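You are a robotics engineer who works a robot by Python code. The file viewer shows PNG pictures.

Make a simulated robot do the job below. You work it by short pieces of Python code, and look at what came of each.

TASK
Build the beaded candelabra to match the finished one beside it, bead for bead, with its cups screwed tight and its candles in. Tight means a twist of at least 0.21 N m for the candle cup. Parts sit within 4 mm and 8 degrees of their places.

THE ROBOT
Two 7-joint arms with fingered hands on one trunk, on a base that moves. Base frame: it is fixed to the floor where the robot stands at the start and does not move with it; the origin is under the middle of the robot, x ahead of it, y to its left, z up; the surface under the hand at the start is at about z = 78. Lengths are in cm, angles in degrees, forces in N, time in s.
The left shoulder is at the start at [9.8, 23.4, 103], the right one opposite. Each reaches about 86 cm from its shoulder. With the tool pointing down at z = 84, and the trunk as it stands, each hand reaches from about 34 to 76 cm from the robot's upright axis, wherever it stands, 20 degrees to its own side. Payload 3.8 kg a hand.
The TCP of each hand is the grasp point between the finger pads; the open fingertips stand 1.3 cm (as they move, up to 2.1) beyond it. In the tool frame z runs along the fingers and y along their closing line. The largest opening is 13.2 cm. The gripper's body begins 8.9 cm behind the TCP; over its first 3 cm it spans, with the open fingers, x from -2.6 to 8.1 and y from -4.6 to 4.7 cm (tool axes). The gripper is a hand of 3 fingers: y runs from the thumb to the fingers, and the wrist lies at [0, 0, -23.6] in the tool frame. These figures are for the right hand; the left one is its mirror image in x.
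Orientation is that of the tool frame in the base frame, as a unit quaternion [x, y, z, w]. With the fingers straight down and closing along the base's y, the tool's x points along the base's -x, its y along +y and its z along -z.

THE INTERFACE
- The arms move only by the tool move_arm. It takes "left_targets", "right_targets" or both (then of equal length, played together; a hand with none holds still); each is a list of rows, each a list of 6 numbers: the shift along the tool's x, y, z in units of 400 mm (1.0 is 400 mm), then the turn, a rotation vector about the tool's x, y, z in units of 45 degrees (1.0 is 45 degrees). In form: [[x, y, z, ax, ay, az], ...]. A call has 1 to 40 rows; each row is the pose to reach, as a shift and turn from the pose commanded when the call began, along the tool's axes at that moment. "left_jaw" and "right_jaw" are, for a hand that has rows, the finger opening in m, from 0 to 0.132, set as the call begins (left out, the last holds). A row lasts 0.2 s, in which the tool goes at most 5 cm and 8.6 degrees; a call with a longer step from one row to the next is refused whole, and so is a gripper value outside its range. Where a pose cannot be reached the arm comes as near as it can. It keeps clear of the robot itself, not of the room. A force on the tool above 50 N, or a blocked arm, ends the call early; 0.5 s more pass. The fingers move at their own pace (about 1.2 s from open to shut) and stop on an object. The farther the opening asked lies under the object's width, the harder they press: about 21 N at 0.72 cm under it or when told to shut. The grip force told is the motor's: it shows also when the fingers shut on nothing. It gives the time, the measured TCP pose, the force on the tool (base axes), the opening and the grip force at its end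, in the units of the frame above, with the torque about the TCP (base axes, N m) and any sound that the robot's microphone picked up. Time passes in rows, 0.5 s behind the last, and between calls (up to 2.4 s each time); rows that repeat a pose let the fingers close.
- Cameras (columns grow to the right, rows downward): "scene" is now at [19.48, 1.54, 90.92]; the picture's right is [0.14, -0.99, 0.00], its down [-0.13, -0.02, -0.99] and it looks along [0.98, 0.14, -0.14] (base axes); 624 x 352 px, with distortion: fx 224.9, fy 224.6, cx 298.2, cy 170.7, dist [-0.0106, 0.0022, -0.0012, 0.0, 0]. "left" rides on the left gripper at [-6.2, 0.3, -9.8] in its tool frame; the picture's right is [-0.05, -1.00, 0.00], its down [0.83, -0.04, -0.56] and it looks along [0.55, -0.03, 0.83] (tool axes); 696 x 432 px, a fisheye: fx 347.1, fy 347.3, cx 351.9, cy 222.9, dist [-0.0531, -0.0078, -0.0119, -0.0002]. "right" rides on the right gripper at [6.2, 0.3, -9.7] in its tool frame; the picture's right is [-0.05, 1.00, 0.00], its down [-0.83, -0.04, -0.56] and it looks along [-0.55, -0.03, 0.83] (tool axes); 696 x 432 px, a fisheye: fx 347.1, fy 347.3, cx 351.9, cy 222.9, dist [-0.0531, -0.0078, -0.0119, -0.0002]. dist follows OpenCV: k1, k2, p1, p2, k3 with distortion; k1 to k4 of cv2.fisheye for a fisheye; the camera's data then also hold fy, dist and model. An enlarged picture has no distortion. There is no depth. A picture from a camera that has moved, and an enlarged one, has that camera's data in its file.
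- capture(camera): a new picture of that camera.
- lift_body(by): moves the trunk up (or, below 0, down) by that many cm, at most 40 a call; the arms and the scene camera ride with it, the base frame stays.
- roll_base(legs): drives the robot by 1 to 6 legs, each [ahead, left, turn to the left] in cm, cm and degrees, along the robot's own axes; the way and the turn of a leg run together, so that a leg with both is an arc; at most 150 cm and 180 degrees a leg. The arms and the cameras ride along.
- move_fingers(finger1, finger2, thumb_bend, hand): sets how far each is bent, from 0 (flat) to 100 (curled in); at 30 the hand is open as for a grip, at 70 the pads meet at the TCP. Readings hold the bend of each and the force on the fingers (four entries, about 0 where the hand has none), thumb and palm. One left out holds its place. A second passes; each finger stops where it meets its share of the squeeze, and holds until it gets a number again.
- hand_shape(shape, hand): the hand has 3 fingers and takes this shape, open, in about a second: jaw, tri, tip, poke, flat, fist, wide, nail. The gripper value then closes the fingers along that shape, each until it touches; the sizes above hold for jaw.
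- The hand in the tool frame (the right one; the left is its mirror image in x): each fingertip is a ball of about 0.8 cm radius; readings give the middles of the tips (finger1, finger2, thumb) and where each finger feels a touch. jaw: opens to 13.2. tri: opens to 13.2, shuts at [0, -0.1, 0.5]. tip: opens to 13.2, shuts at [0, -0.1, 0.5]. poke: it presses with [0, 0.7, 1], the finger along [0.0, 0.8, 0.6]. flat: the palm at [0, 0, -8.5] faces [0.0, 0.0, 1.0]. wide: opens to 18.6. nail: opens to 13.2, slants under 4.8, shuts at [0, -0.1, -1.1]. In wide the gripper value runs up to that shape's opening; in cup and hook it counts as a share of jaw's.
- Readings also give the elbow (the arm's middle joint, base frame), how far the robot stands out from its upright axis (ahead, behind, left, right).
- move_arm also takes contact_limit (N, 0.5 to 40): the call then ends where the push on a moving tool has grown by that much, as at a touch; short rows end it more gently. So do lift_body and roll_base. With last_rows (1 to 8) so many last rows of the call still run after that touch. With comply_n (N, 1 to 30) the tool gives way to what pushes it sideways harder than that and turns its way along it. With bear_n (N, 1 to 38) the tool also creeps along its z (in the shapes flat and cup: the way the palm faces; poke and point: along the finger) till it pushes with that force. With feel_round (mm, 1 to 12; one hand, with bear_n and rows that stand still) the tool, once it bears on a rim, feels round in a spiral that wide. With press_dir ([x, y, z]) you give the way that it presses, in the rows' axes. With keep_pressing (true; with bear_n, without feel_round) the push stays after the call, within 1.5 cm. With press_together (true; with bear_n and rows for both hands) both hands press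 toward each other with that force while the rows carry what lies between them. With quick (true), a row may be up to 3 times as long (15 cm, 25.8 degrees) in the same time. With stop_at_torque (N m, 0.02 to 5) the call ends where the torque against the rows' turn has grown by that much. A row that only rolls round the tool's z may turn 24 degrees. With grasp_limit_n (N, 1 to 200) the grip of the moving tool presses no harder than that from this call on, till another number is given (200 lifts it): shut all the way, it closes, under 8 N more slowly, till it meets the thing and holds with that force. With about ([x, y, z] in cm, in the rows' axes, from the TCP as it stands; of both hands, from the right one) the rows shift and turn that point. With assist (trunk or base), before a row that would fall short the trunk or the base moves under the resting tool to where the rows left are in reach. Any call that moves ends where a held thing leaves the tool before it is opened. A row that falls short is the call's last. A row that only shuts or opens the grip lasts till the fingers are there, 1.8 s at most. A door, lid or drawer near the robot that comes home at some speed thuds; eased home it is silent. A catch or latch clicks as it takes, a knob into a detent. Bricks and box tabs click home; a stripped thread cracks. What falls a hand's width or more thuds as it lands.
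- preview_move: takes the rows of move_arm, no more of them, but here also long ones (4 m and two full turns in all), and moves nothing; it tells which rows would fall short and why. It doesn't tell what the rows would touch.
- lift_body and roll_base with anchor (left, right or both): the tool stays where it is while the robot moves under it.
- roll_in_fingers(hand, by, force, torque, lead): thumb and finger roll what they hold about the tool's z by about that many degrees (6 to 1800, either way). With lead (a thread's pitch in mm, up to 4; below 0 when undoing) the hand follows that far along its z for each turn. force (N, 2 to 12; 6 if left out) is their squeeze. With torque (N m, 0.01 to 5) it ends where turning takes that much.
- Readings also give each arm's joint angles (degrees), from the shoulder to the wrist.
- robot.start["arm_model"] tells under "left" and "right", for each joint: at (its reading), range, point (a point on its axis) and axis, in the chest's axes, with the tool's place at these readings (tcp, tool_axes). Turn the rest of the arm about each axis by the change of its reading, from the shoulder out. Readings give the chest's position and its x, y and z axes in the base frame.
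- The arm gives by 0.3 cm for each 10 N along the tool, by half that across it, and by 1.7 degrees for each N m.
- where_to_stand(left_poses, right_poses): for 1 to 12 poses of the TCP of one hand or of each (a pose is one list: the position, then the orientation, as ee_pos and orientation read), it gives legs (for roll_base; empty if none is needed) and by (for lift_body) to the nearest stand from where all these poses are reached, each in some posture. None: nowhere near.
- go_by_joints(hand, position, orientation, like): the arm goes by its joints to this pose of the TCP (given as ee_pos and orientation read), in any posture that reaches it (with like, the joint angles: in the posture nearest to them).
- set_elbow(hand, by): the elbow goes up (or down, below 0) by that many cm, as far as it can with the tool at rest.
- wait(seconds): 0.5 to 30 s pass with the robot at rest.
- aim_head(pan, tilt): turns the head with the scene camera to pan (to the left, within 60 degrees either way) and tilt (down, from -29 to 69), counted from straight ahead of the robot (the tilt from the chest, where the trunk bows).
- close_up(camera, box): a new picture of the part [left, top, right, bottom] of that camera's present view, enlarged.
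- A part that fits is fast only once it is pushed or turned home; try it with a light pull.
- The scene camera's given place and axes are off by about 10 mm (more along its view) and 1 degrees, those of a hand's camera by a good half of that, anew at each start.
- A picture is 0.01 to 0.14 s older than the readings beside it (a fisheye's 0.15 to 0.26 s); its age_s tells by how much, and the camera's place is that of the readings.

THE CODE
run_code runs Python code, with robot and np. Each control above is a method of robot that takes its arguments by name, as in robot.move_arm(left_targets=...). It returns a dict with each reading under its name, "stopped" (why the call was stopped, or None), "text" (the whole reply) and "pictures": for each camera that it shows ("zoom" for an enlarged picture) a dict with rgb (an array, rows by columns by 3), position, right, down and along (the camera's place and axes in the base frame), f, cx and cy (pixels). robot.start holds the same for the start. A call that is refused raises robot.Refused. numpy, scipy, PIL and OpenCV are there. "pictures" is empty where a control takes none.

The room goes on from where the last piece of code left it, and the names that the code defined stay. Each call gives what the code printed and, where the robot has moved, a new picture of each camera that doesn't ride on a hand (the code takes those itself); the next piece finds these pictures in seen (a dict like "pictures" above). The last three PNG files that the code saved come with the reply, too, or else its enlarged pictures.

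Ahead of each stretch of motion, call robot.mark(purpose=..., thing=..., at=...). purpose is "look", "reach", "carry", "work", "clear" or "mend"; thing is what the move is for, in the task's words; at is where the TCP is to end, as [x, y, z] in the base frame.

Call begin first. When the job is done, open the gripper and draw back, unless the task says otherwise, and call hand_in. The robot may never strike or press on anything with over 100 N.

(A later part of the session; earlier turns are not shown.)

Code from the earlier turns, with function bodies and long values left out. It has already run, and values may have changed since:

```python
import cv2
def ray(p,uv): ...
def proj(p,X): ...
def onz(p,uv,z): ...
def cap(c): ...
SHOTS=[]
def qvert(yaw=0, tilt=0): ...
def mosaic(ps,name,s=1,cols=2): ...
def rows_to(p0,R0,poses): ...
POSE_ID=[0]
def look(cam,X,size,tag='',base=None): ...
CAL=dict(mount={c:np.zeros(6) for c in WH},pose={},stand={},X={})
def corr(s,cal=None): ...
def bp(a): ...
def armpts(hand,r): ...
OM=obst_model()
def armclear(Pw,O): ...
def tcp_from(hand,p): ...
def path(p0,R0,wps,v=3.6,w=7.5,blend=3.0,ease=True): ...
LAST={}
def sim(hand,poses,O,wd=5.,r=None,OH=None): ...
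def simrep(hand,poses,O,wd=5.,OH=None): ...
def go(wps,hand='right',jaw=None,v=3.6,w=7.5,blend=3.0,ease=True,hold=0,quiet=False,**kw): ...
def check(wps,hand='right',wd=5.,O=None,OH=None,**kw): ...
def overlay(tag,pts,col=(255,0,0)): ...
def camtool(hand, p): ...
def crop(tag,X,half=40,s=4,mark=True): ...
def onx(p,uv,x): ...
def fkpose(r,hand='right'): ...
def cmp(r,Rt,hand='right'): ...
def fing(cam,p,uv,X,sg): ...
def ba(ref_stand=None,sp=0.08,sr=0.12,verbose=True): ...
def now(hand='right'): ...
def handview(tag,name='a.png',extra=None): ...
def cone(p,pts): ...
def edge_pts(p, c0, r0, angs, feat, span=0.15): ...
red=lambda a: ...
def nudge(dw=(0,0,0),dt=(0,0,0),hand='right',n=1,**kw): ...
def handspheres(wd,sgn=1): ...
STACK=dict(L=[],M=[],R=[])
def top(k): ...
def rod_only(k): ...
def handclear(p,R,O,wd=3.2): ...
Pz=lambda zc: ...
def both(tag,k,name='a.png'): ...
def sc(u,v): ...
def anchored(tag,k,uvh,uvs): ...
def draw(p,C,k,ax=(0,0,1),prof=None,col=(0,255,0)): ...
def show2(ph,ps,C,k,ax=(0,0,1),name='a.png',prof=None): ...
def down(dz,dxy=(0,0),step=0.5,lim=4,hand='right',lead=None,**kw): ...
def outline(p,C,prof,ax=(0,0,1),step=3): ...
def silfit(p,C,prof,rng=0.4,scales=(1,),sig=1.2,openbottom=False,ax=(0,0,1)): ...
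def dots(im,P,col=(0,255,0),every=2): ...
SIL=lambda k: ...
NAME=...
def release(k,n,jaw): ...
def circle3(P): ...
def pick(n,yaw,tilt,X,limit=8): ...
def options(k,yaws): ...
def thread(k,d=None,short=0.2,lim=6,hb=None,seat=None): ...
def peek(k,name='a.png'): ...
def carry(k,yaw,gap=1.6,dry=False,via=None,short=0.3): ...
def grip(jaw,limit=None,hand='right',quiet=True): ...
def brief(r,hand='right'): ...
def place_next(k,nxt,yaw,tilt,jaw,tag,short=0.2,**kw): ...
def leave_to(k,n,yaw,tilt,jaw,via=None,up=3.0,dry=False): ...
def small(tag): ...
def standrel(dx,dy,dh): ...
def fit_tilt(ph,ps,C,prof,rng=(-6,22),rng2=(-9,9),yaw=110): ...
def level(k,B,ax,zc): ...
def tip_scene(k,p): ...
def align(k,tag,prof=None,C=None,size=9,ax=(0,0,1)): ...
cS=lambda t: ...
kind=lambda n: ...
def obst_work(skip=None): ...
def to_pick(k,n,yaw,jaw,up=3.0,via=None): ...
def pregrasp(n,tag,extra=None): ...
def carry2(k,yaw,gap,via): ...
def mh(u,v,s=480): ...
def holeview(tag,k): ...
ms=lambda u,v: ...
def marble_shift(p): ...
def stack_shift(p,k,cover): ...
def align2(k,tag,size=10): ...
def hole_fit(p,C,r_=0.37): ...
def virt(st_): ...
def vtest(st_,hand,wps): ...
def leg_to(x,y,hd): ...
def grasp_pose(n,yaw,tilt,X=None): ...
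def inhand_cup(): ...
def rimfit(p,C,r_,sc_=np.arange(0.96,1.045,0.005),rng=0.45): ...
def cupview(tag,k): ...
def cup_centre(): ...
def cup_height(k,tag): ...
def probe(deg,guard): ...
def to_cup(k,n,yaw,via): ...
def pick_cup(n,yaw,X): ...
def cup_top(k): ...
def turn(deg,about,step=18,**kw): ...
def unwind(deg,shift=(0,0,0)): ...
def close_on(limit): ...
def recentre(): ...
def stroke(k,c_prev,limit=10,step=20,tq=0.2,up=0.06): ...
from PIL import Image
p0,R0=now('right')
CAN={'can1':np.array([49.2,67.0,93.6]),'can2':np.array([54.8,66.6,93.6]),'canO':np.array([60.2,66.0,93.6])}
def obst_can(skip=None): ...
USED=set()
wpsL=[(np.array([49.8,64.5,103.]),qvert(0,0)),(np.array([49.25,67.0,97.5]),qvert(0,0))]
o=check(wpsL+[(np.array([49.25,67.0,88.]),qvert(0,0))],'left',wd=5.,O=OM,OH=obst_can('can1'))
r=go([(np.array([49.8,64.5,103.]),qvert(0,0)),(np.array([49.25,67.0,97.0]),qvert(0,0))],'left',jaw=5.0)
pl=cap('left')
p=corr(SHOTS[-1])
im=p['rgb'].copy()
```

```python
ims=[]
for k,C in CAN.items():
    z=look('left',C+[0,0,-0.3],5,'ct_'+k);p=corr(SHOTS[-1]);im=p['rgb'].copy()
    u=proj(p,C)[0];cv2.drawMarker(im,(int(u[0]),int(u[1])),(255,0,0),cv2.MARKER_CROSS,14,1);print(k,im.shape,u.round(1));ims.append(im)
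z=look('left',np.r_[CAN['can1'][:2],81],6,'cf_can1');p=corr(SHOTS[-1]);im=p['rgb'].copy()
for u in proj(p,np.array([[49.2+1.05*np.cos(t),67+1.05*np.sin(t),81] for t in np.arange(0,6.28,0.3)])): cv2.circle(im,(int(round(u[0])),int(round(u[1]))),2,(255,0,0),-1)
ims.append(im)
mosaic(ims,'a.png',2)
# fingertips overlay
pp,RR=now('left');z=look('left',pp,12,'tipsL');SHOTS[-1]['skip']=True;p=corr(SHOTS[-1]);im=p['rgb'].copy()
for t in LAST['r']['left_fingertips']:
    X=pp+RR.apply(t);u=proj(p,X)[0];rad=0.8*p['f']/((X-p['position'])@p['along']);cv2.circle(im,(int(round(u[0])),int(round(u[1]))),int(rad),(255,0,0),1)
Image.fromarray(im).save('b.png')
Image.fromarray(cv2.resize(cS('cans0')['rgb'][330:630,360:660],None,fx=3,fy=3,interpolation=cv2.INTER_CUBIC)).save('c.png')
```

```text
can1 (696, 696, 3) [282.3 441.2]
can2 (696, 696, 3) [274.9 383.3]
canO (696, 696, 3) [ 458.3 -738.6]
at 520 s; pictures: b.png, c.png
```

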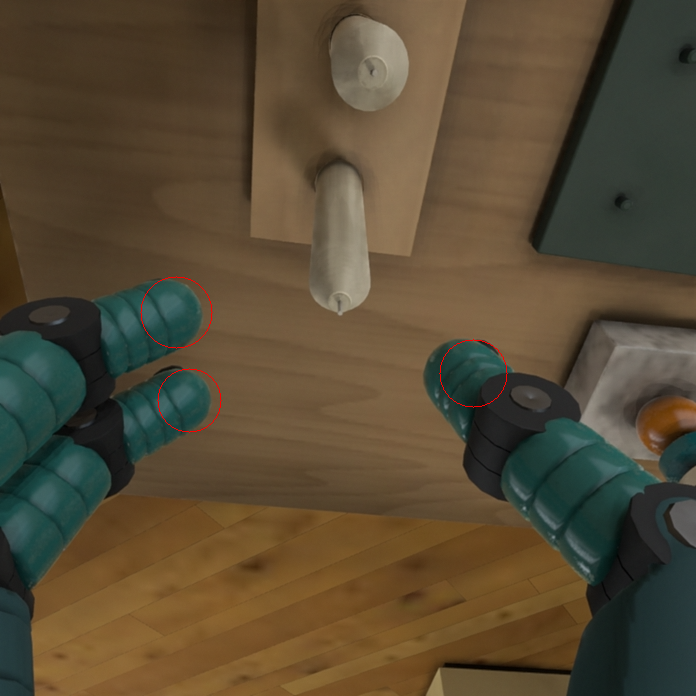

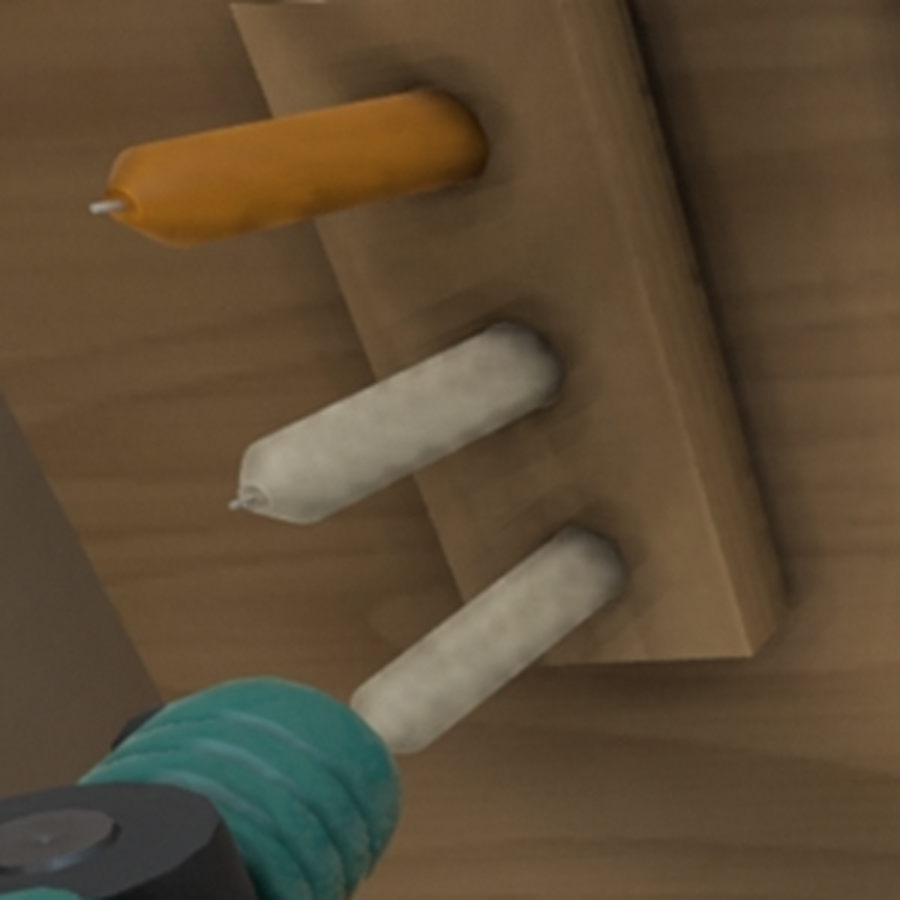

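```python
CAL['mount']['left'][0]+=0.30
mosaic([cS('ct_can1')['rgb'],cS('ct_can2')['rgb'],cS('cf_can1')['rgb']],'a.png',0.7,3)
p0_=cS('cans0');p1_=cS('cans1')
def T2(u0,u1):
    A=np.zeros((3,3));b=np.zeros(3)
    for p,u in((p0_,u0),(p1_,u1)):
        d=ray(p,np.array(u,float))[0];d/=np.linalg.norm(d);M=np.eye(3)-np.outer(d,d);A+=M;b+=M@p['position']
    X=np.linalg.solve(A,b);return X.round(2),(proj(p0_,X)[0]-u0).round(1),(proj(p1_,X)[0]-u1).round(1)
print('can2 wick base',T2((360+252/3,330+497/3),(344,283)))
print('canO wick base',T2((360+124/3,330+205/3),(385,6)))
print('can2 top',onz(p1_,np.array([344,283.]),93.6),'can1 top',onz(p1_,np.array([320.5,440.]),93.6))
print('feet',onz(p1_,np.array([320,360.]),81),onz(p1_,np.array([347,148.]),81))
```

```text
can2 wick base (array([54.94, 66.04, 93.87]), array([-0.4, -0.6]), array([0.1, 1.3]))
canO wick base (array([60.45, 65.57, 93.84]), array([-1.1, -0.9]), array([0.6, 4.1]))
can2 top [[54.96 66.03 93.6 ]] can1 top [[49.33 66.49 93.6 ]]
feet [[49.26 66.51 81.  ]] [[60.32 65.63 81.  ]]
at 520 s; pictures: a.png
```

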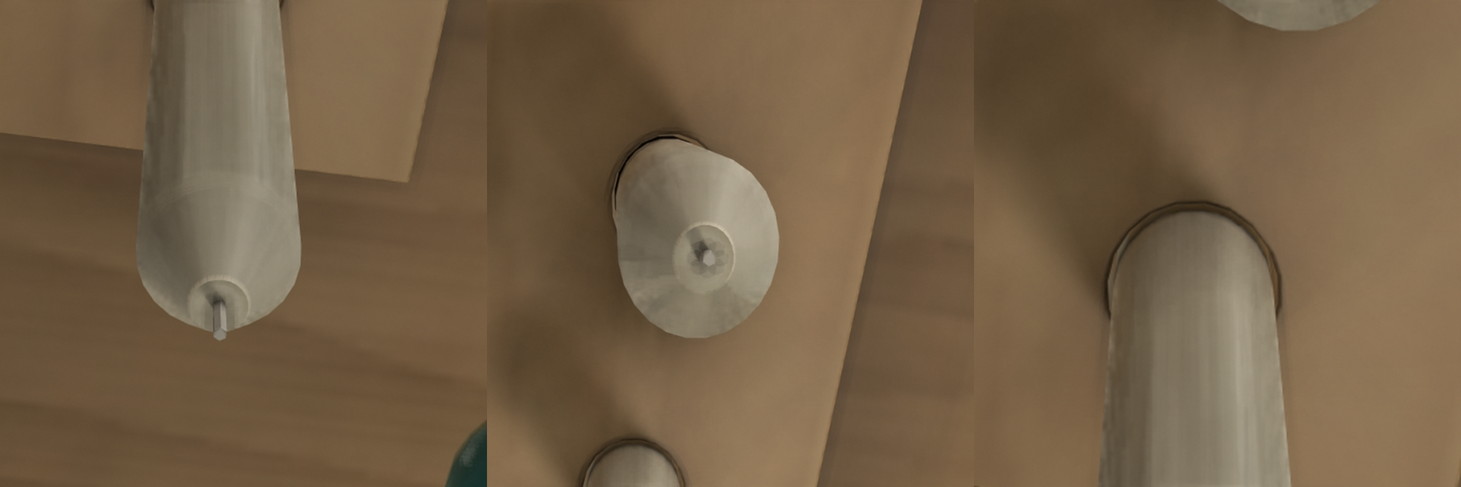

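```python
CAN={'can1':np.array([49.30,66.50,93.8]),'can2':np.array([54.93,66.04,93.8]),'canO':np.array([60.42,65.58,93.8])}
G=np.array([CAN['can1'][0]+0.04,CAN['can1'][1]-0.19,88.0])
robot.mark(purpose='reach',thing='cream candle',at=G.tolist())
r=go([(G+[0,0,7],qvert(0,0),1.6),(G,qvert(0,0),1.8)],'left')
pp,RR=now('left');print(pp,r['left_fingertips'])
z=look('left',pp,12,'g1');SHOTS[-1]['skip']=True;p=corr(SHOTS[-1]);im=p['rgb'].copy()
for t in LAST['r']['left_fingertips']:
    X=pp+RR.apply(t);u=proj(p,X)[0];rad=0.8*p['f']/((X-p['position'])@p['along']);cv2.circle(im,(int(round(u[0])),int(round(u[1]))),int(rad),(255,0,0),1)
C=CAN['can1']
for zz,rr in((81,1.0),(87.5,0.95),(92.5,0.92),(93.8,0.33)):
    for u in proj(p,np.array([[C[0]+rr*np.cos(t),C[1]+rr*np.sin(t),zz] for t in np.arange(0,6.28,0.3)])): cv2.circle(im,(int(round(u[0])),int(round(u[1]))),1,(0,0,255),-1)
Image.fromarray(im).save('a.png');Image.fromarray(cap('left')['rgb']).save('b.png')
```

```text
t 522.1 stop None pos [49.32, 66.25, 87.63] F [0.4, 0.5, 0.1] w 4.99 q [57, 105, -76, 91, -73, 61, -82] armclear 16.0 
[49.36 66.27 87.76] [[-1.16, 3.29, 0.51], [1.25, 3.26, 0.49], [-0.06, -3.43, 0.32]]
at 522 s; pictures: scene, a.png, b.png
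```

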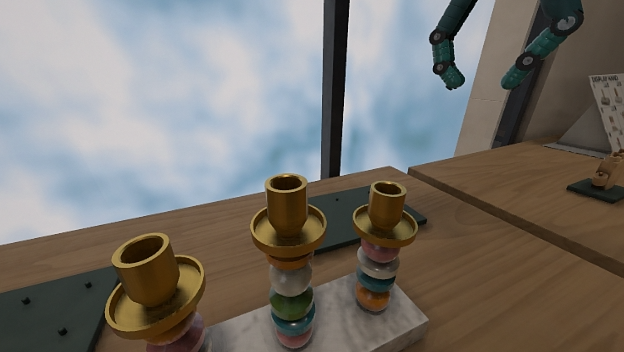

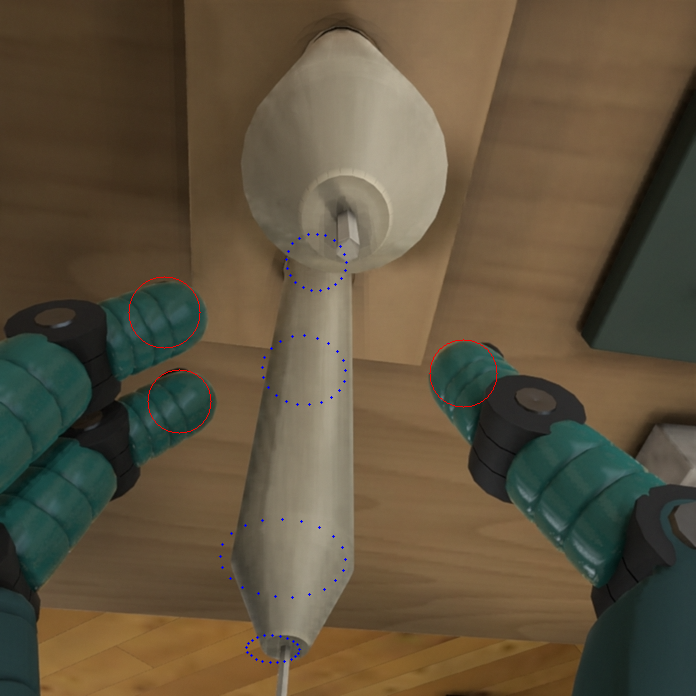

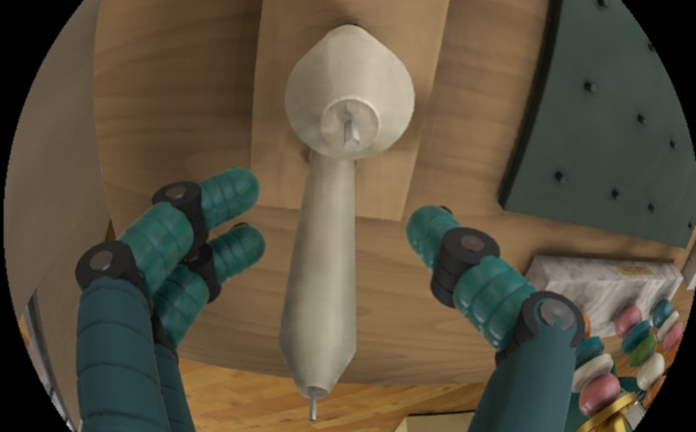

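```python
r=grip(0,limit=10,hand='left',quiet=False)
print(r.get('left_touch'),r['left_gripper_force'],r['left_torque'],r.get('left_mean force'))
if r.get('left_touch') is not None and len(r['left_touch'])==3:
    try: print('centre',circle3(r['left_touch']))
    except Exception as e: print(e)
Image.fromarray(cap('left')['rgb']).save('a.png')
```

```text
t 524.2 stop None pos [49.33, 66.25, 87.65] F [0.3, 0.4, -0.2] w 1.15 q [57, 105, -76, 91, -73, 61, -82] armclear 16.1 {'left_mean force': [-0.14, 0.07, 0.06], 'left_touch': [[-0.74, 0.68, 0.52], [0.63, 0.7, 0.64], [0.11, -0.9, 0.41]]}
tips [[-1.19, 1.04, 0.5], [1.27, 1.04, 0.48], [-0.04, -1.65, 0.39]] ff [1.8, 2.5, 0.1, 0.0, 4.2, 0.0]
[[-0.74, 0.68, 0.52], [0.63, 0.7, 0.64], [0.11, -0.9, 0.41]] 10.2 [-0.05, 0.01, -0.02] [-0.14, 0.07, 0.06]
centre [-0.04  0.04  0.51]
at 524 s; pictures: scene, a.png
```

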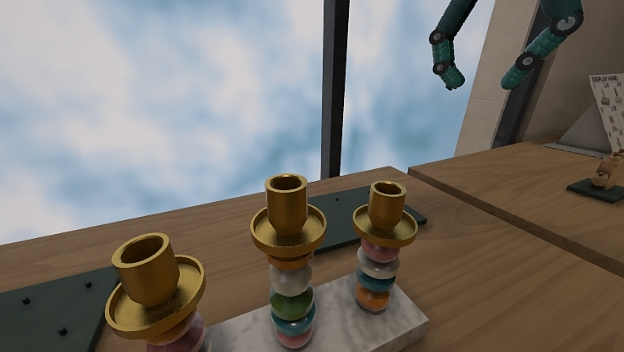

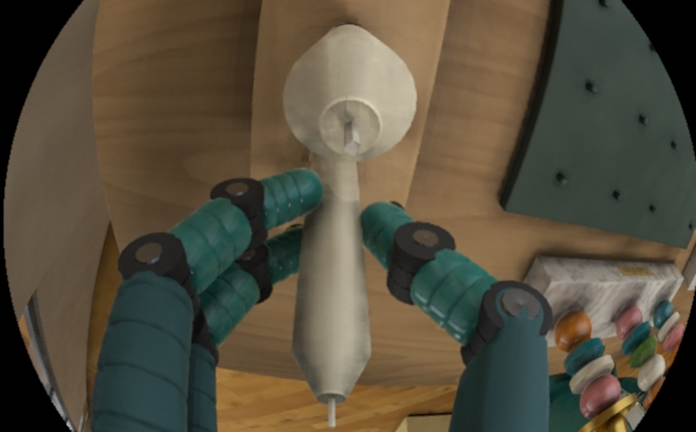

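```python
USED.add('can1');p0,R0=now('left');ZG=p0[2]
robot.mark(purpose='carry',thing='cream candle',at=[38.85,-7.6,103.5])
r=go([(p0+[0,0,3.0],R0,0.7),(p0+[0,0,8],R0,2.0)],'left',blend=2)
print(r.get('left_touch'),r['left_gripper_force'],r['left_finger forces'],r['left_torque'],r['left_fingertips'])
pl=cap('left');Image.fromarray(pl['rgb']).save('a.png')
ps=cap('scene');print('wood hand base',onz(ps,np.array([595,192.]),78),'sign',onz(ps,np.array([560,148.]),78))
TR=CAL['X']['tipR'];H=np.array([TR[0]+.05,TR[1]+.05,106.8])
wpsL=[(np.array([50.5,60,104.]),qvert(-5,0)),(np.array([52,45,108.]),qvert(-20,0)),(np.array([49,TR[1]+6,109.]),qvert(-50,0)),(H,qvert(-60,0))]
o=check(wpsL,'left',wd=2.,O=OM,OH=np.vstack([OM,obst_can(),obst_work('R')]))
for x in o: print(np.round(x[0],2),np.round(x[1],1),np.round(x[2],1),np.round(x[3]).astype(int),x[4].round(0))
```

```text
t 526.5 stop None pos [49.3, 66.28, 96.07] F [0.0, -0.9, -0.5] w 1.22 q [61, 110, -70, 93, -71, 72, -83] armclear 17.7 {'left_touch': [[-0.65, 0.65, 0.48], [0.73, 0.64, 0.44], [0.1, -0.89, 0.33]]}
[[-0.65, 0.65, 0.48], [0.73, 0.64, 0.44], [0.1, -0.89, 0.33]] 10.4 [3.7, 4.4, 0.1, 0.0, 7.8, 0.0] [-0.01, -0.01, 0.01] [[-1.19, 1.04, 0.5], [1.27, 1.04, 0.48], [0.01, -1.49, 0.28]]
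wood hand base [[ 36.23 -81.63  78.  ]] sign [[  55.27 -123.32   78.  ]]
sim rows 26 err 0.00 arm 5.2 hand 3.6 q [111.  10. -64.  74. -83. 100. -51.] elbow [ 40.3  21.8 125.2]
preview: every row is in reach
0.0 17.7 3.6 [ 62 110 -69  93 -71  74 -82] [ 20.  67. 128.]
0.0 17.7 4.6 [ 64 110 -67  95 -72  77 -80] [ 20.  67. 128.]
0.0 17.6 7.0 [ 67 110 -64  96 -72  83 -78] [ 21.  67. 128.]
0.0 17.5 9.7 [ 70 108 -61  98 -73  87 -76] [ 22.  67. 128.]
0.0 17.1 12.3 [ 73 105 -59 100 -73  90 -73] [ 23.  67. 128.]
0.0 16.3 11.9 [ 75 102 -57 103 -74  93 -70] [ 24.  66. 127.]
0.0 15.4 12.0 [ 78  98 -56 104 -75  96 -68] [ 26.  65. 127.]
0.0 14.3 12.6 [ 81  94 -55 105 -75  98 -65] [ 29.  64. 126.]
0.0 13.1 12.3 [ 83  89 -55 106 -75 100 -62] [ 31.  63. 126.]
0.0 11.9 12.0 [ 85  85 -55 108 -75 101 -58] [ 33.  61. 125.]
0.0 10.6 12.4 [ 87  80 -55 108 -76 102 -55] [ 35.  60. 125.]
0.0 9.4 12.1 [ 89  74 -56 108 -76 103 -52] [ 37.  57. 125.]
0.0 8.3 12.0 [ 92  69 -57 107 -77 103 -50] [ 39.  55. 125.]
0.0 7.6 12.5 [ 94  64 -57 105 -77 103 -48] [ 41.  52. 124.]
0.0 7.3 13.6 [ 96  58 -58 103 -78 104 -47] [ 42.  49. 125.]
0.0 6.6 13.8 [ 98  52 -59 100 -79 104 -46] [ 43.  46. 125.]
0.0 5.7 12.9 [100  47 -60  96 -80 104 -46] [ 44.  43. 125.]
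0.0 5.2 12.9 [102  41 -61  92 -81 103 -47] [ 44.  39. 125.]
0.0 5.2 11.7 [104  35 -62  86 -81 103 -49] [ 44.  36. 125.]
0.0 5.8 11.0 [106  29 -63  80 -82 103 -52] [ 44.  32. 125.]
0.0 6.7 10.9 [108  24 -64  73 -83 102 -55] [ 43.  29. 126.]
0.0 7.6 10.6 [110  19 -64  70 -83 102 -56] [ 42.  27. 126.]
0.0 8.0 9.5 [110  16 -64  72 -83 101 -54] [ 42.  25. 126.]
0.0 7.9 8.6 [111  14 -64  73 -83 100 -53] [ 41.  23. 125.]
0.0 7.9 8.5 [111  11 -64  74 -83 100 -52] [ 41.  22. 125.]
0.0 7.9 8.7 [111  10 -64  74 -83 100 -51] [ 40.  22. 125.]
at 526 s; pictures: scene, a.png
```

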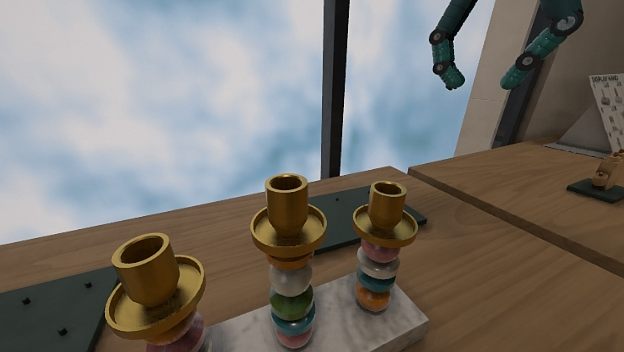

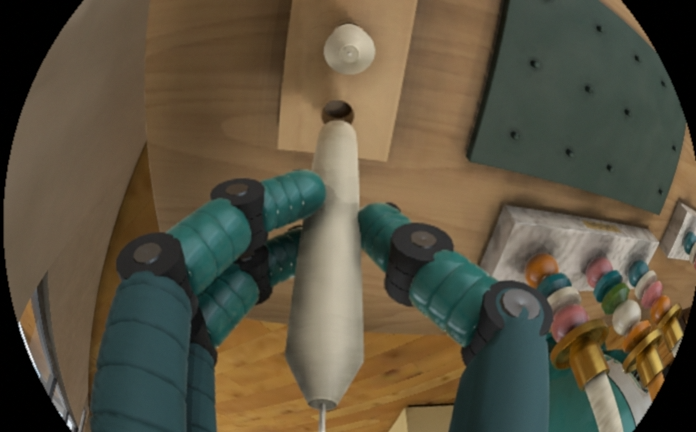

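```python
H=np.array([TR[0]+.05,TR[1]+.05,107.6])
wpsL=[(np.array([50.5,60,104.5]),qvert(-5,0)),(np.array([52,45,109.]),qvert(-20,0)),(np.array([49,TR[1]+6,109.5]),qvert(-50,0)),(H,qvert(-60,0),2.5)]
pL,RL=now('left');posesL=path(pL,RL,wpsL)
pR,RR_=now('right');posesR=path(pR,RR_,[(np.array([38,-39,104.]),RR_)],v=1.5);posesR+=[posesR[-1]]*(len(posesL)-len(posesR))
o=simrep('right',posesR,OM,4.);o=simrep('left',posesL,OM,2.)
a=dict(left_targets=rows_to(pL,RL,posesL),right_targets=rows_to(pR,RR_,posesR))
pv=robot.preview_move(**a)['text'].split('left fingertips')[0].strip();print(len(posesL),pv[:300])
if 'every row is in reach' in pv:
    robot.mark(purpose='carry',thing='cream candle',at=H.tolist())
    r=robot.move_arm(**a);POSE_ID[0]+=1;brief(r,'left');print(r['right_ee_pos'],r['left_orientation'],r['left_finger forces'],r['chest position'])
    pl=cap('left');Image.fromarray(pl['rgb']).save('a.png')
```

```text
sim rows 28 err 0.00 arm 42.3 hand 43.0 q [ 67.  95. -49.  95. 101. -96. -10.] elbow [  8.4 -41.1 124.2]
sim rows 28 err 0.00 arm 5.4 hand 12.1 q [112.  10. -64.  74. -83. 100. -52.] elbow [ 40.2  21.7 125.6]
28 every row is in reach
t 532.3 stop None pos [38.95, -7.69, 107.01] F [0.4, -0.8, -0.6] w 1.21 q [113, 11, -66, 74, -81, 98, -52] armclear 8.7 {'left_touch': [[-0.69, 0.7, 0.5], [0.83, 0.72, 0.5], [0.15, -0.96, 0.35]]}
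[38.01, -38.92, 103.93] [0.5, 0.866, 0.002, 0.001] [3.6, 5.4, 0.0, 0.1, 8.0, 0.0] [3.85, 14.59, 117.75]
at 532 s; pictures: scene, a.png
```

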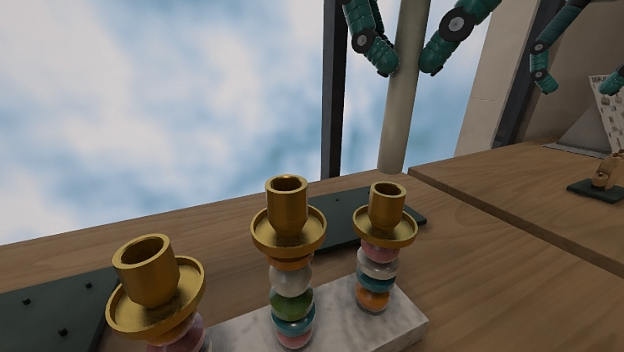

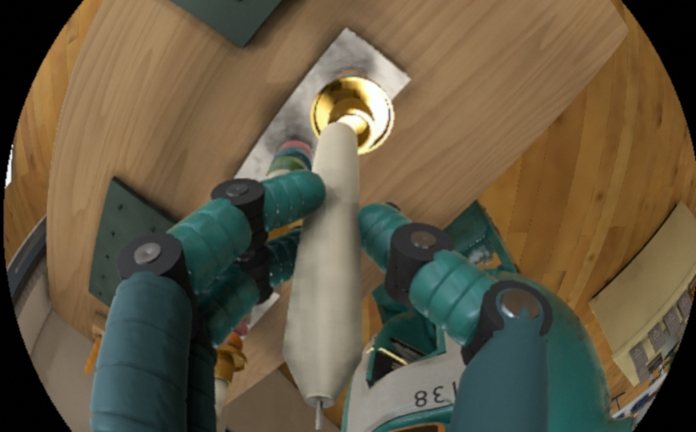

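```python
pp,RR=now('left');print(pp,LAST['r']['left_ee_pos'])
Cc=np.r_[TR[:2],96.2]
look('scene',Cc+[0,0,1],9,'h1s');SHOTS[-1]['skip']=True
look('scene',Cc+[0,0,8],22,'h1w');SHOTS[-1]['skip']=True
look('left',Cc,7,'h1l');SHOTS[-1]['skip']=True
def ring(C,rr,n=24): return np.array([[C[0]+rr*np.cos(t),C[1]+rr*np.sin(t),C[2]] for t in np.linspace(0,2*np.pi,n,endpoint=False)])
def dr(im,p,P,col=(255,0,0),s=1):
    for u in proj(p,P): cv2.circle(im,(int(round(u[0])),int(round(u[1]))),s,col,-1)
ims=[]
for tag in('h1s','h1l','h1w'):
    p=cS(tag);im=p['rgb'].copy();dr(im,p,ring(Cc,1.48));dr(im,p,ring(pp+[0,0,-9.4],1.0),(0,0,255));ims.append(im);print(tag,im.shape,p['position'].round(2))
mosaic(ims[:2],'a.png',1,2);Image.fromarray(ims[2]).save('b.png')
```

```text
[ 39.03  -7.69 107.09] [38.95, -7.69, 107.01]
h1s (350, 624, 3) [ 26.35   7.25 105.99]
h1l (696, 696, 3) [ 42.07 -13.58 116.49]
h1w (350, 624, 3) [ 26.35   7.25 105.99]
at 532 s; pictures: a.png, b.png
```

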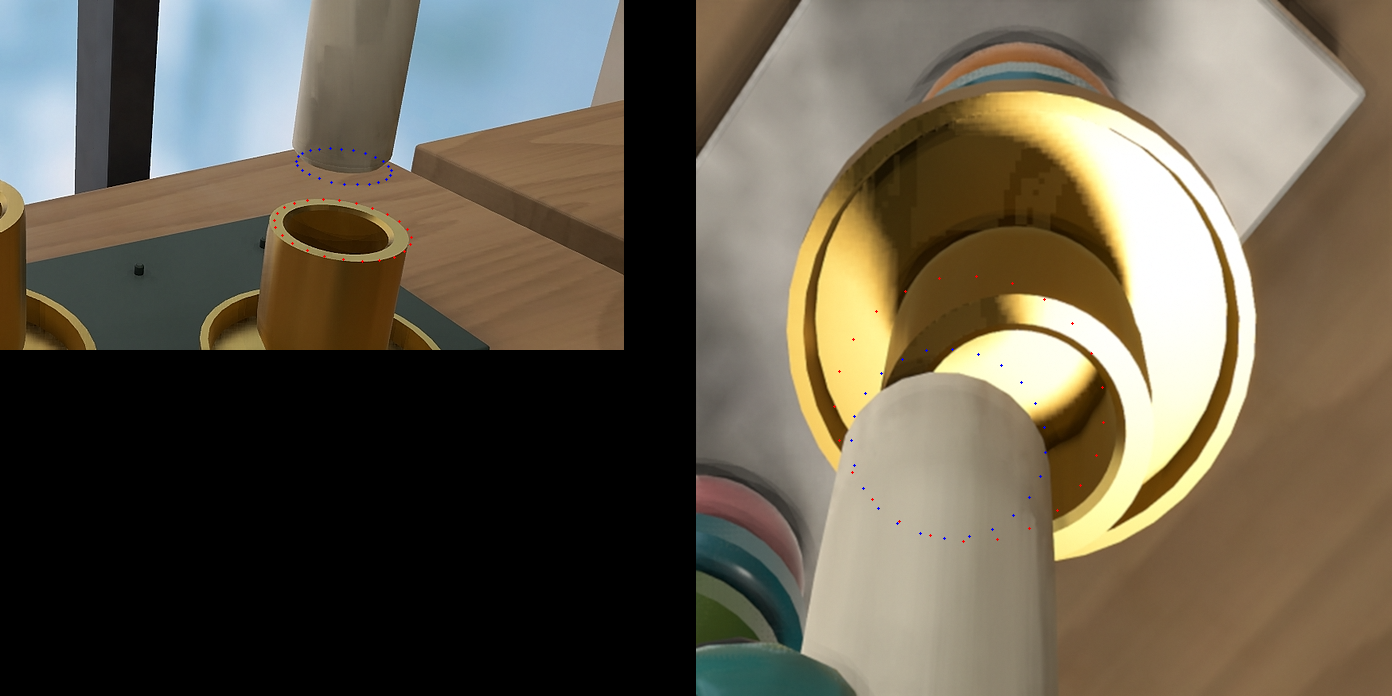

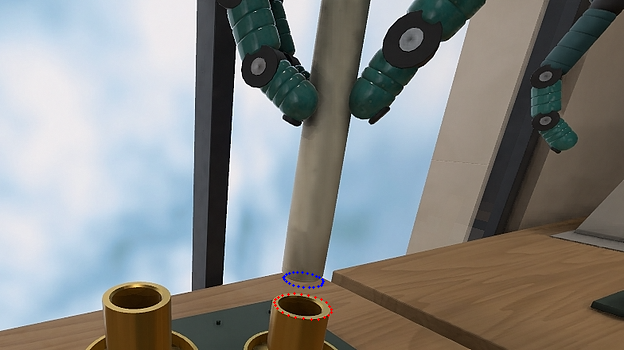

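```python
print('age',cap('left').get('age_s'))
r=robot.wait(seconds=0.6);POSE_ID[0]+=1;brief(r,'left')
pp,RR=now('left');print(pp)
look('scene',Cc+[0,0,1],9,'h1s2');SHOTS[-1]['skip']=True
look('left',Cc,7,'h1l2');SHOTS[-1]['skip']=True
ims=[]
for tag in('h1s2','h1l2'):
    p=cS(tag);im=p['rgb'].copy();dr(im,p,ring(Cc,1.48));dr(im,p,ring(pp+[0,0,-9.1],1.0),(0,0,255));ims.append(im);print(tag,im.shape,p['position'].round(2),p.get('age_s'))
mosaic(ims[:2],'a.png',1,2)
```

```text
age 0.24
t 532.9 stop None pos [38.98, -7.69, 107.03] F [0.2, -0.3, -0.4] w 1.21 q [113, 11, -66, 74, -81, 98, -52] armclear 8.7 {'left_mean force': [0.12, -0.15, -0.19], 'left_touch': [[-0.62, 0.65, 0.46], [0.85, 0.72, 0.49], [0.13, -0.9, 0.31]]}
[ 39.06  -7.69 107.1 ]
h1s2 (350, 624, 3) [ 26.35   7.25 105.99] 0.022
h1l2 (696, 696, 3) [ 42.11 -13.57 116.52] 0.242
at 533 s; pictures: scene, a.png
```

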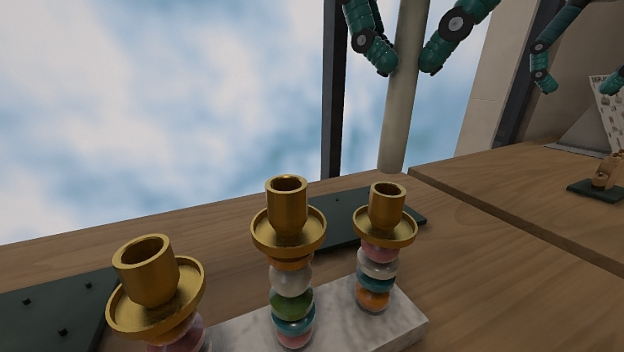

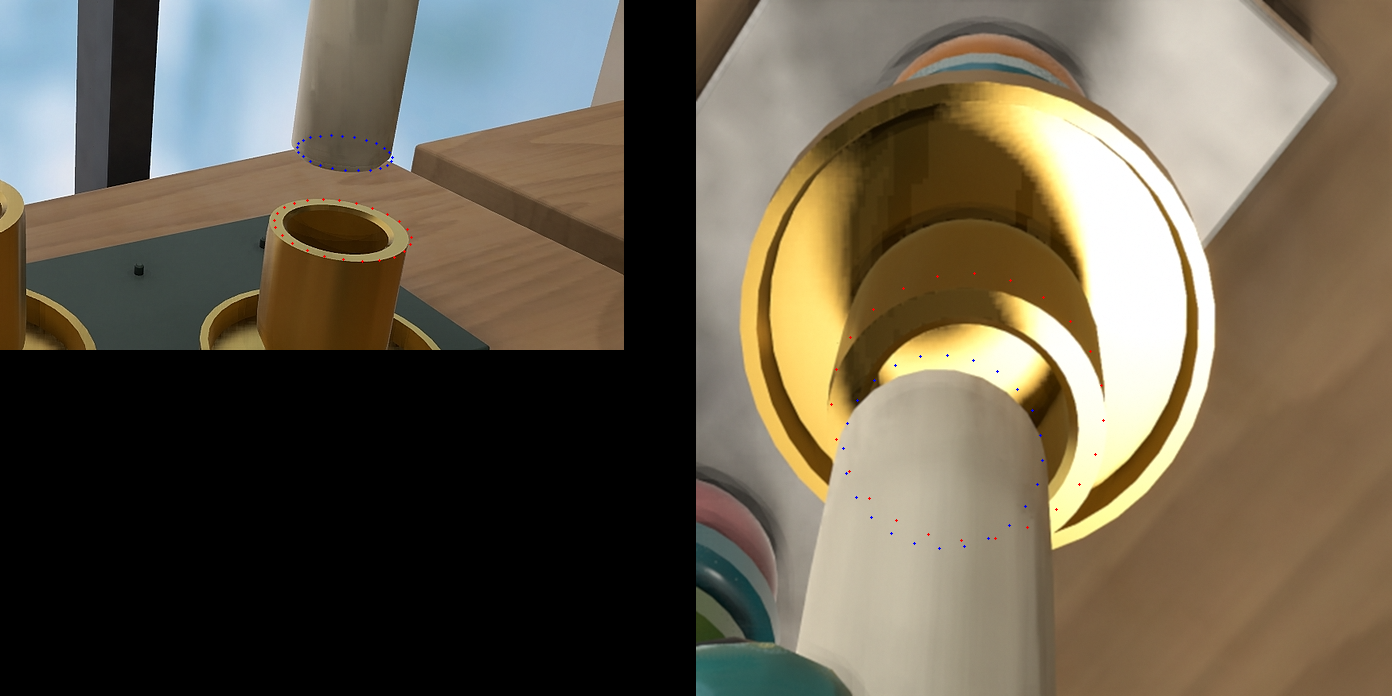

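```python
robot.mark(purpose='carry',thing='cream candle',at=[38.7,-7.63,103.1])
r=down(4.4,dxy=(-0.31,0.055),step=0.35,lim=3,hand='left',lead=0.9)
print(r.get('left_touch'),r['left_torque'],r['left_orientation'])
look('scene',Cc+[0,0,6],24,'i1w');SHOTS[-1]['skip']=True
look('scene',Cc+[0,0,0],9,'i1s');SHOTS[-1]['skip']=True
mosaic([cS('i1w'),cS('i1s')],'a.png',1,2)
```

```text
t 536.2 stop stopped in row 13 (left hand): the force on the tool changed by as much as was asked; the  pos [38.76, -7.66, 102.93] F [0.2, -0.4, 1.1] w 1.23 q [109, 10, -69, 77, -84, 95, -50] armclear 7.0 {'left_touch': [[-0.69, 0.67, 0.52], [0.84, 0.74, 0.57], [0.11, -0.94, 0.33]]}
   went [-0.3   0.03 -4.17] ff [3.8, 6.0, 0.1, 0.1, 8.7, 0.1]
[[-0.69, 0.67, 0.52], [0.84, 0.74, 0.57], [0.11, -0.94, 0.33]] [-0.02, 0.04, -0.01] [0.5, 0.866, 0.002, 0.001]
at 536 s; pictures: scene, a.png
```

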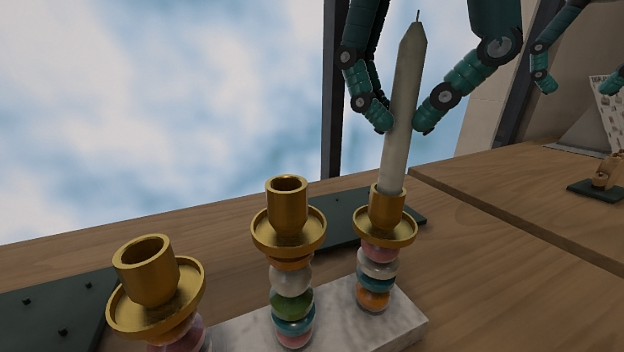

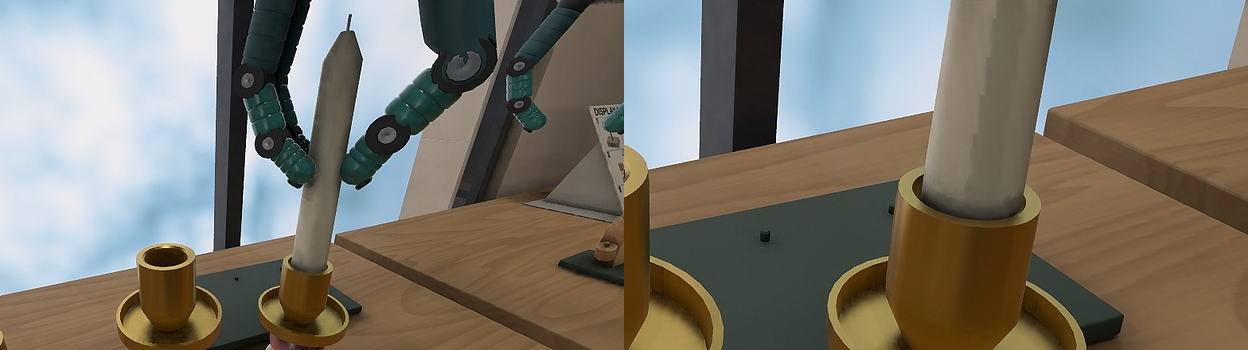

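```python
def zat(p,uv,T):
    d_=ray(p,np.array(uv,float))[0];t=((T[:2]-p['position'][:2])@d_[:2])/(d_[:2]@d_[:2]);return (p['position']+t*d_).round(2)
print('wax top',zat(cS('i1w'),(348,32),TR),'wick',zat(cS('i1w'),(350.5,14),TR))
p0,R0=now('left');GO=np.array([CAN['canO'][0]+0.04,CAN['canO'][1]-0.17,88.0])
STACK['R'].append('can1')
wpsL=[(p0+[0,0,10.5],R0,2.2),(np.array([49,0,114.5]),qvert(-48,0)),(np.array([55,42,109.]),qvert(-20,0)),(np.array([60,63.5,101.5]),qvert(-2,0)),(GO+[0,0,9.2],qvert(0,0),2.5)]
o=check(wpsL,'left',wd=5.,O=np.vstack([OM,obst_work()]),OH=np.vstack([OM,obst_can('canO'),obst_work('R')]))
for x in o: print(np.round(x[0],2),np.round(x[1],1),np.round(x[2],1),np.round(x[3]).astype(int),x[4].round(0))
print(np.round([q[0] for q in path(p0,R0,wpsL)[:9]],1))
Image.fromarray(cap('left')['rgb']).save('a.png')
```

```text
wax top [ 38.69  -7.74 108.82] wick [ 38.7   -7.73 109.54]
sim rows 31 err 0.00 arm 7.3 hand 4.3 q [ 71.  88. -65.  63. -80.  87. -88.] elbow [ 30.6  63.7 122. ]
preview: every row is in reach
0.0 7.3 6.2 [110  10 -69  76 -83  95 -51] [ 40.  22. 124.]
0.0 7.9 7.2 [111  10 -68  75 -82  96 -51] [ 40.  22. 125.]
0.0 8.8 8.8 [113  11 -66  74 -81  98 -52] [ 40.  22. 126.]
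0.0 9.7 10.5 [115  11 -65  72 -79 100 -53] [ 40.  22. 128.]
0.0 10.6 12.4 [117  11 -64  70 -78 102 -53] [ 39.  21. 129.]
0.0 11.0 13.5 [118  12 -63  69 -77 103 -54] [ 39.  22. 129.]
0.0 10.9 14.0 [118  15 -63  68 -77 104 -55] [ 40.  23. 130.]
0.0 10.2 14.8 [116  19 -63  68 -78 105 -55] [ 41.  25. 130.]
0.0 9.6 14.9 [115  22 -64  68 -78 105 -56] [ 41.  27. 130.]
0.0 8.8 14.9 [114  26 -64  71 -78 106 -55] [ 42.  30. 129.]
0.0 7.9 14.8 [111  32 -63  77 -78 106 -52] [ 43.  33. 129.]
0.0 7.4 15.2 [109  38 -63  83 -77 106 -50] [ 43.  37. 128.]
0.0 7.3 16.3 [106  43 -62  88 -77 106 -49] [ 43.  40. 128.]
0.0 7.5 16.3 [104  49 -61  92 -76 106 -48] [ 43.  43. 127.]
0.0 8.1 16.2 [102  54 -61  95 -76 105 -49] [ 42.  46. 127.]
0.0 8.9 15.0 [100  59 -60  98 -76 105 -49] [ 41.  49. 127.]
0.0 9.0 14.3 [ 98  64 -60  99 -76 105 -51] [ 40.  52. 126.]
0.0 9.4 14.2 [ 95  69 -59 100 -76 104 -53] [ 39.  55. 126.]
0.0 10.0 14.9 [ 93  74 -59 101 -76 104 -55] [ 37.  57. 126.]
0.0 10.8 15.0 [ 91  78 -59 100 -76 103 -58] [ 35.  59. 126.]
0.0 11.6 15.0 [ 89  82 -59  99 -77 102 -62] [ 34.  60. 126.]
0.0 12.3 15.7 [ 86  86 -59  97 -77 101 -65] [ 32.  62. 126.]
0.0 12.8 16.7 [ 84  88 -59  94 -78  99 -68] [ 31.  63. 126.]
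0.0 13.2 15.8 [ 82  90 -60  91 -79  98 -71] [ 30.  63. 125.]
0.0 13.4 12.9 [ 80  91 -61  86 -79  96 -75] [ 30.  64. 125.]
0.0 13.4 10.3 [ 78  91 -62  81 -80  94 -78] [ 30.  64. 125.]
0.0 13.2 8.2 [ 76  91 -63  75 -80  93 -82] [ 30.  64. 124.]
0.0 12.8 6.7 [ 75  90 -64  69 -81  92 -85] [ 30.  64. 124.]
0.0 12.3 5.4 [ 73  89 -64  65 -81  89 -87] [ 30.  64. 123.]
0.0 12.0 4.6 [ 71  88 -65  64 -81  87 -87] [ 31.  64. 122.]
0.0 11.9 4.3 [ 71  88 -65  63 -80  87 -88] [ 31.  64. 122.]
[[ 38.8  -7.7 103.5]
 [ 38.8  -7.7 105.1]
 [ 38.8  -7.7 107.3]
 [ 38.8  -7.7 109.5]
 [ 38.8  -7.7 111.6]
 [ 39.7  -7.  113.2]
 [ 42.   -5.3 113.8]
 [ 44.8  -3.1 114.1]
 [ 47.5  -0.9 114.3]]
at 536 s; pictures: scene, a.png
```

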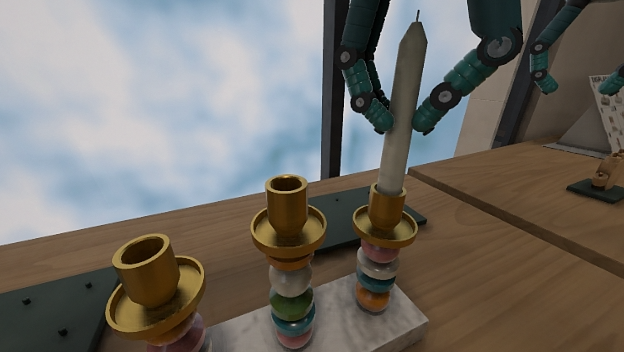

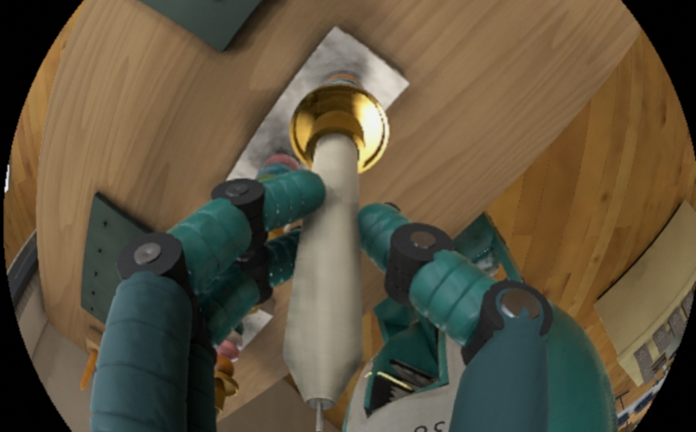

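```python
robot.mark(purpose='clear',thing='cream candle',at=(p0+[0,0,10.5]).tolist())
r=grip(4.8,hand='left',quiet=False)
if max(r['left_finger forces'])<0.5:
    robot.mark(purpose='reach',thing='orange candle',at=GO.tolist())
    p0,R0=now('left');wpsL[0]=(p0+[0,0,10.5],R0,2.2)
    r=go(wpsL,'left');print(r['left_orientation'],r['left_fingertips'])
    pp,RR=now('left');print(pp)
    look('left',CAN['canO']+[0,0,-5],12,'cO');p=corr(SHOTS[-1]);im=p['rgb'].copy()
    for k in('canO','can2'):
        C=CAN[k]
        for zz,rr in((81,1.05),(92.4,0.92),(93.8,0.33)): dr(im,p,ring(np.r_[C[:2],zz],rr),(0,0,255))
    Image.fromarray(im).save('a.png')
```

```text
t 537.6 stop None pos [38.77, -7.67, 102.9] F [-0.9, 0.1, -0.6] w 4.78 q [109, 10, -69, 77, -84, 95, -50] armclear 7.0 {'left_mean force': [0.11, 0.13, 0.53]}
tips [[-1.24, 3.22, 0.56], [1.23, 3.22, 0.52], [0.02, -3.27, 0.36]] ff [0.0, 0.0, 0.1, 0.1, 0.0, 0.0]
t 544.1 stop None pos [60.07, 65.71, 97.18] F [-0.2, 0.7, 0.1] w 4.82 q [77, 89, -76, 64, -76, 84, -88] armclear 12.5 
[0.001, 1.0, 0.002, -0.003] [[-1.24, 3.22, 0.56], [1.23, 3.22, 0.52], [0.02, -3.27, 0.36]]
[60.13 65.63 97.19]
at 544 s; pictures: scene, a.png
```

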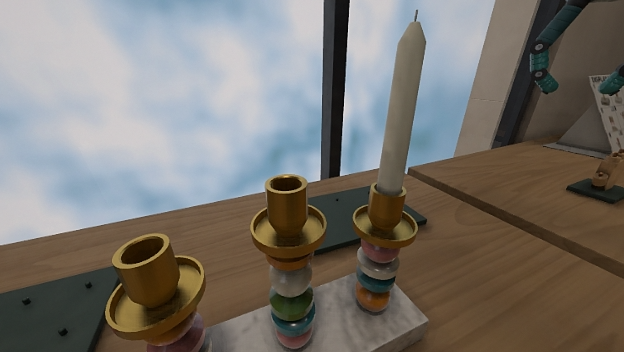

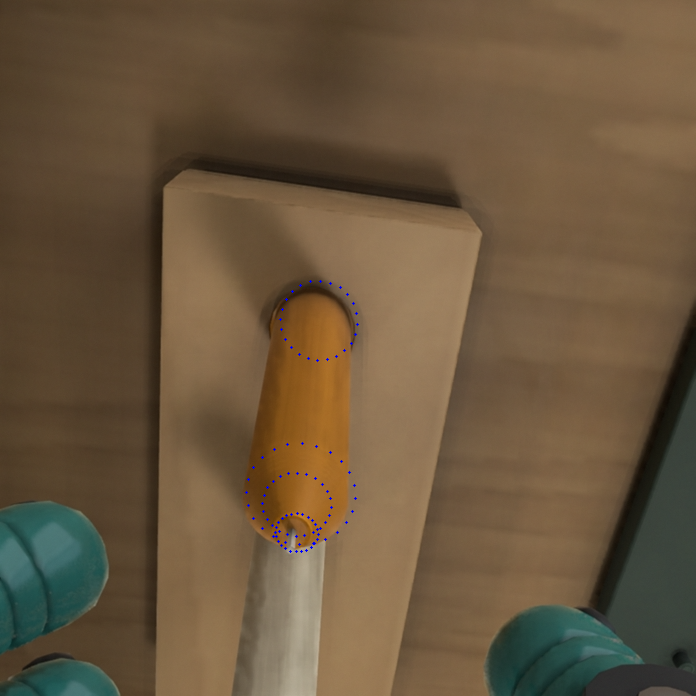

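```python
G=np.array([60.42,65.60,88.1])
robot.mark(purpose='reach',thing='orange candle',at=G.tolist())
r=go([(G+[0,0,7],qvert(0,0),1.6),(G,qvert(0,0),1.8)],'left')
pp,RR=now('left');print(pp)
p_before=cap('left')
if np.linalg.norm(pp[:2]-G[:2])<0.3 and np.linalg.norm(r['left_force'])<2.5:
    r=grip(0,limit=10,hand='left',quiet=False);print(r.get('left_touch'),r['left_torque'])
    print('centre',circle3(r['left_touch']))
mosaic([p_before,cap('left')],'a.png',1,2)
```

```text
t 546.1 stop None pos [60.52, 65.42, 88.08] F [0.2, 0.4, -0.3] w 4.82 q [68, 84, -77, 62, -75, 73, -88] armclear 10.4 
[60.57 65.4  88.12]
t 548.2 stop None pos [60.53, 65.43, 88.13] F [1.0, 0.3, 0.0] w 1.14 q [68, 84, -77, 62, -76, 73, -88] armclear 10.4 {'left_mean force': [0.16, 0.05, 0.03], 'left_touch': [[-0.65, 0.35, 0.6], None, [0.14, -0.98, 0.42]]}
tips [[-1.22, 0.83, 0.58], [1.24, 1.36, 0.55], [-0.09, -1.76, 0.39]] ff [1.1, 0.1, 0.0, 0.0, 0.8, 0.0]
[[-0.65, 0.35, 0.6], None, [0.14, -0.98, 0.42]] [-0.03, 0.0, 0.02]
Traceback (most recent call last):
  File "code135", line 8, in <module>
    print('centre',circle3(r['left_touch']))
                   ~~~~~~~^^^^^^^^^^^^^^^^^
  File "code37", line 3, in circle3
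    a,b,c=np.array(P,float);u,v=b-a,c-a;n=np.cross(u,v);return a+(np.cross(n,u)*(v@v)+np.cross(v,n)*(u@u))/(2*n@n)
          ~~~~~~~~^^^^^^^^^
ValueError: setting an array element with a sequence. The requested array has an inhomogeneous shape after 1 dimensions. The detected shape was (3,) + inhomogeneous part.
at 548 s; pictures: scene
```

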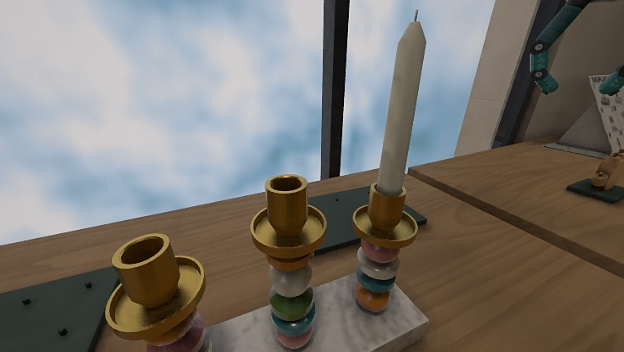

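```python
r=robot.wait(seconds=0.6);POSE_ID[0]+=1;brief(r,'left');print(r['left_fingertips'],r['left_finger forces'],r['left_gripper_force'],r['left_torque'])
if all(t is not None for t in r['left_touch']): print('centre',circle3(r['left_touch']))
mosaic([p_before,cap('left')],'a.png',1,2)
```

```text
t 548.8 stop None pos [60.52, 65.44, 88.1] F [-0.3, 0.3, 0.0] w 1.11 q [68, 84, -77, 62, -76, 73, -88] armclear 10.4 {'left_mean force': [-0.22, 0.24, -0.07], 'left_touch': [[-0.55, 0.42, 0.47], [0.87, 0.99, 0.5], [0.09, -0.8, 0.36]]}
[[-1.19, 0.83, 0.42], [1.24, 1.36, 0.55], [0.0, -1.53, 0.36]] [2.1, 2.8, 0.0, 0.0, 4.4, 0.0] 7.3 [0.03, -0.01, 0.01]
centre [0.39 0.13 0.43]
at 549 s; pictures: scene, a.png
```

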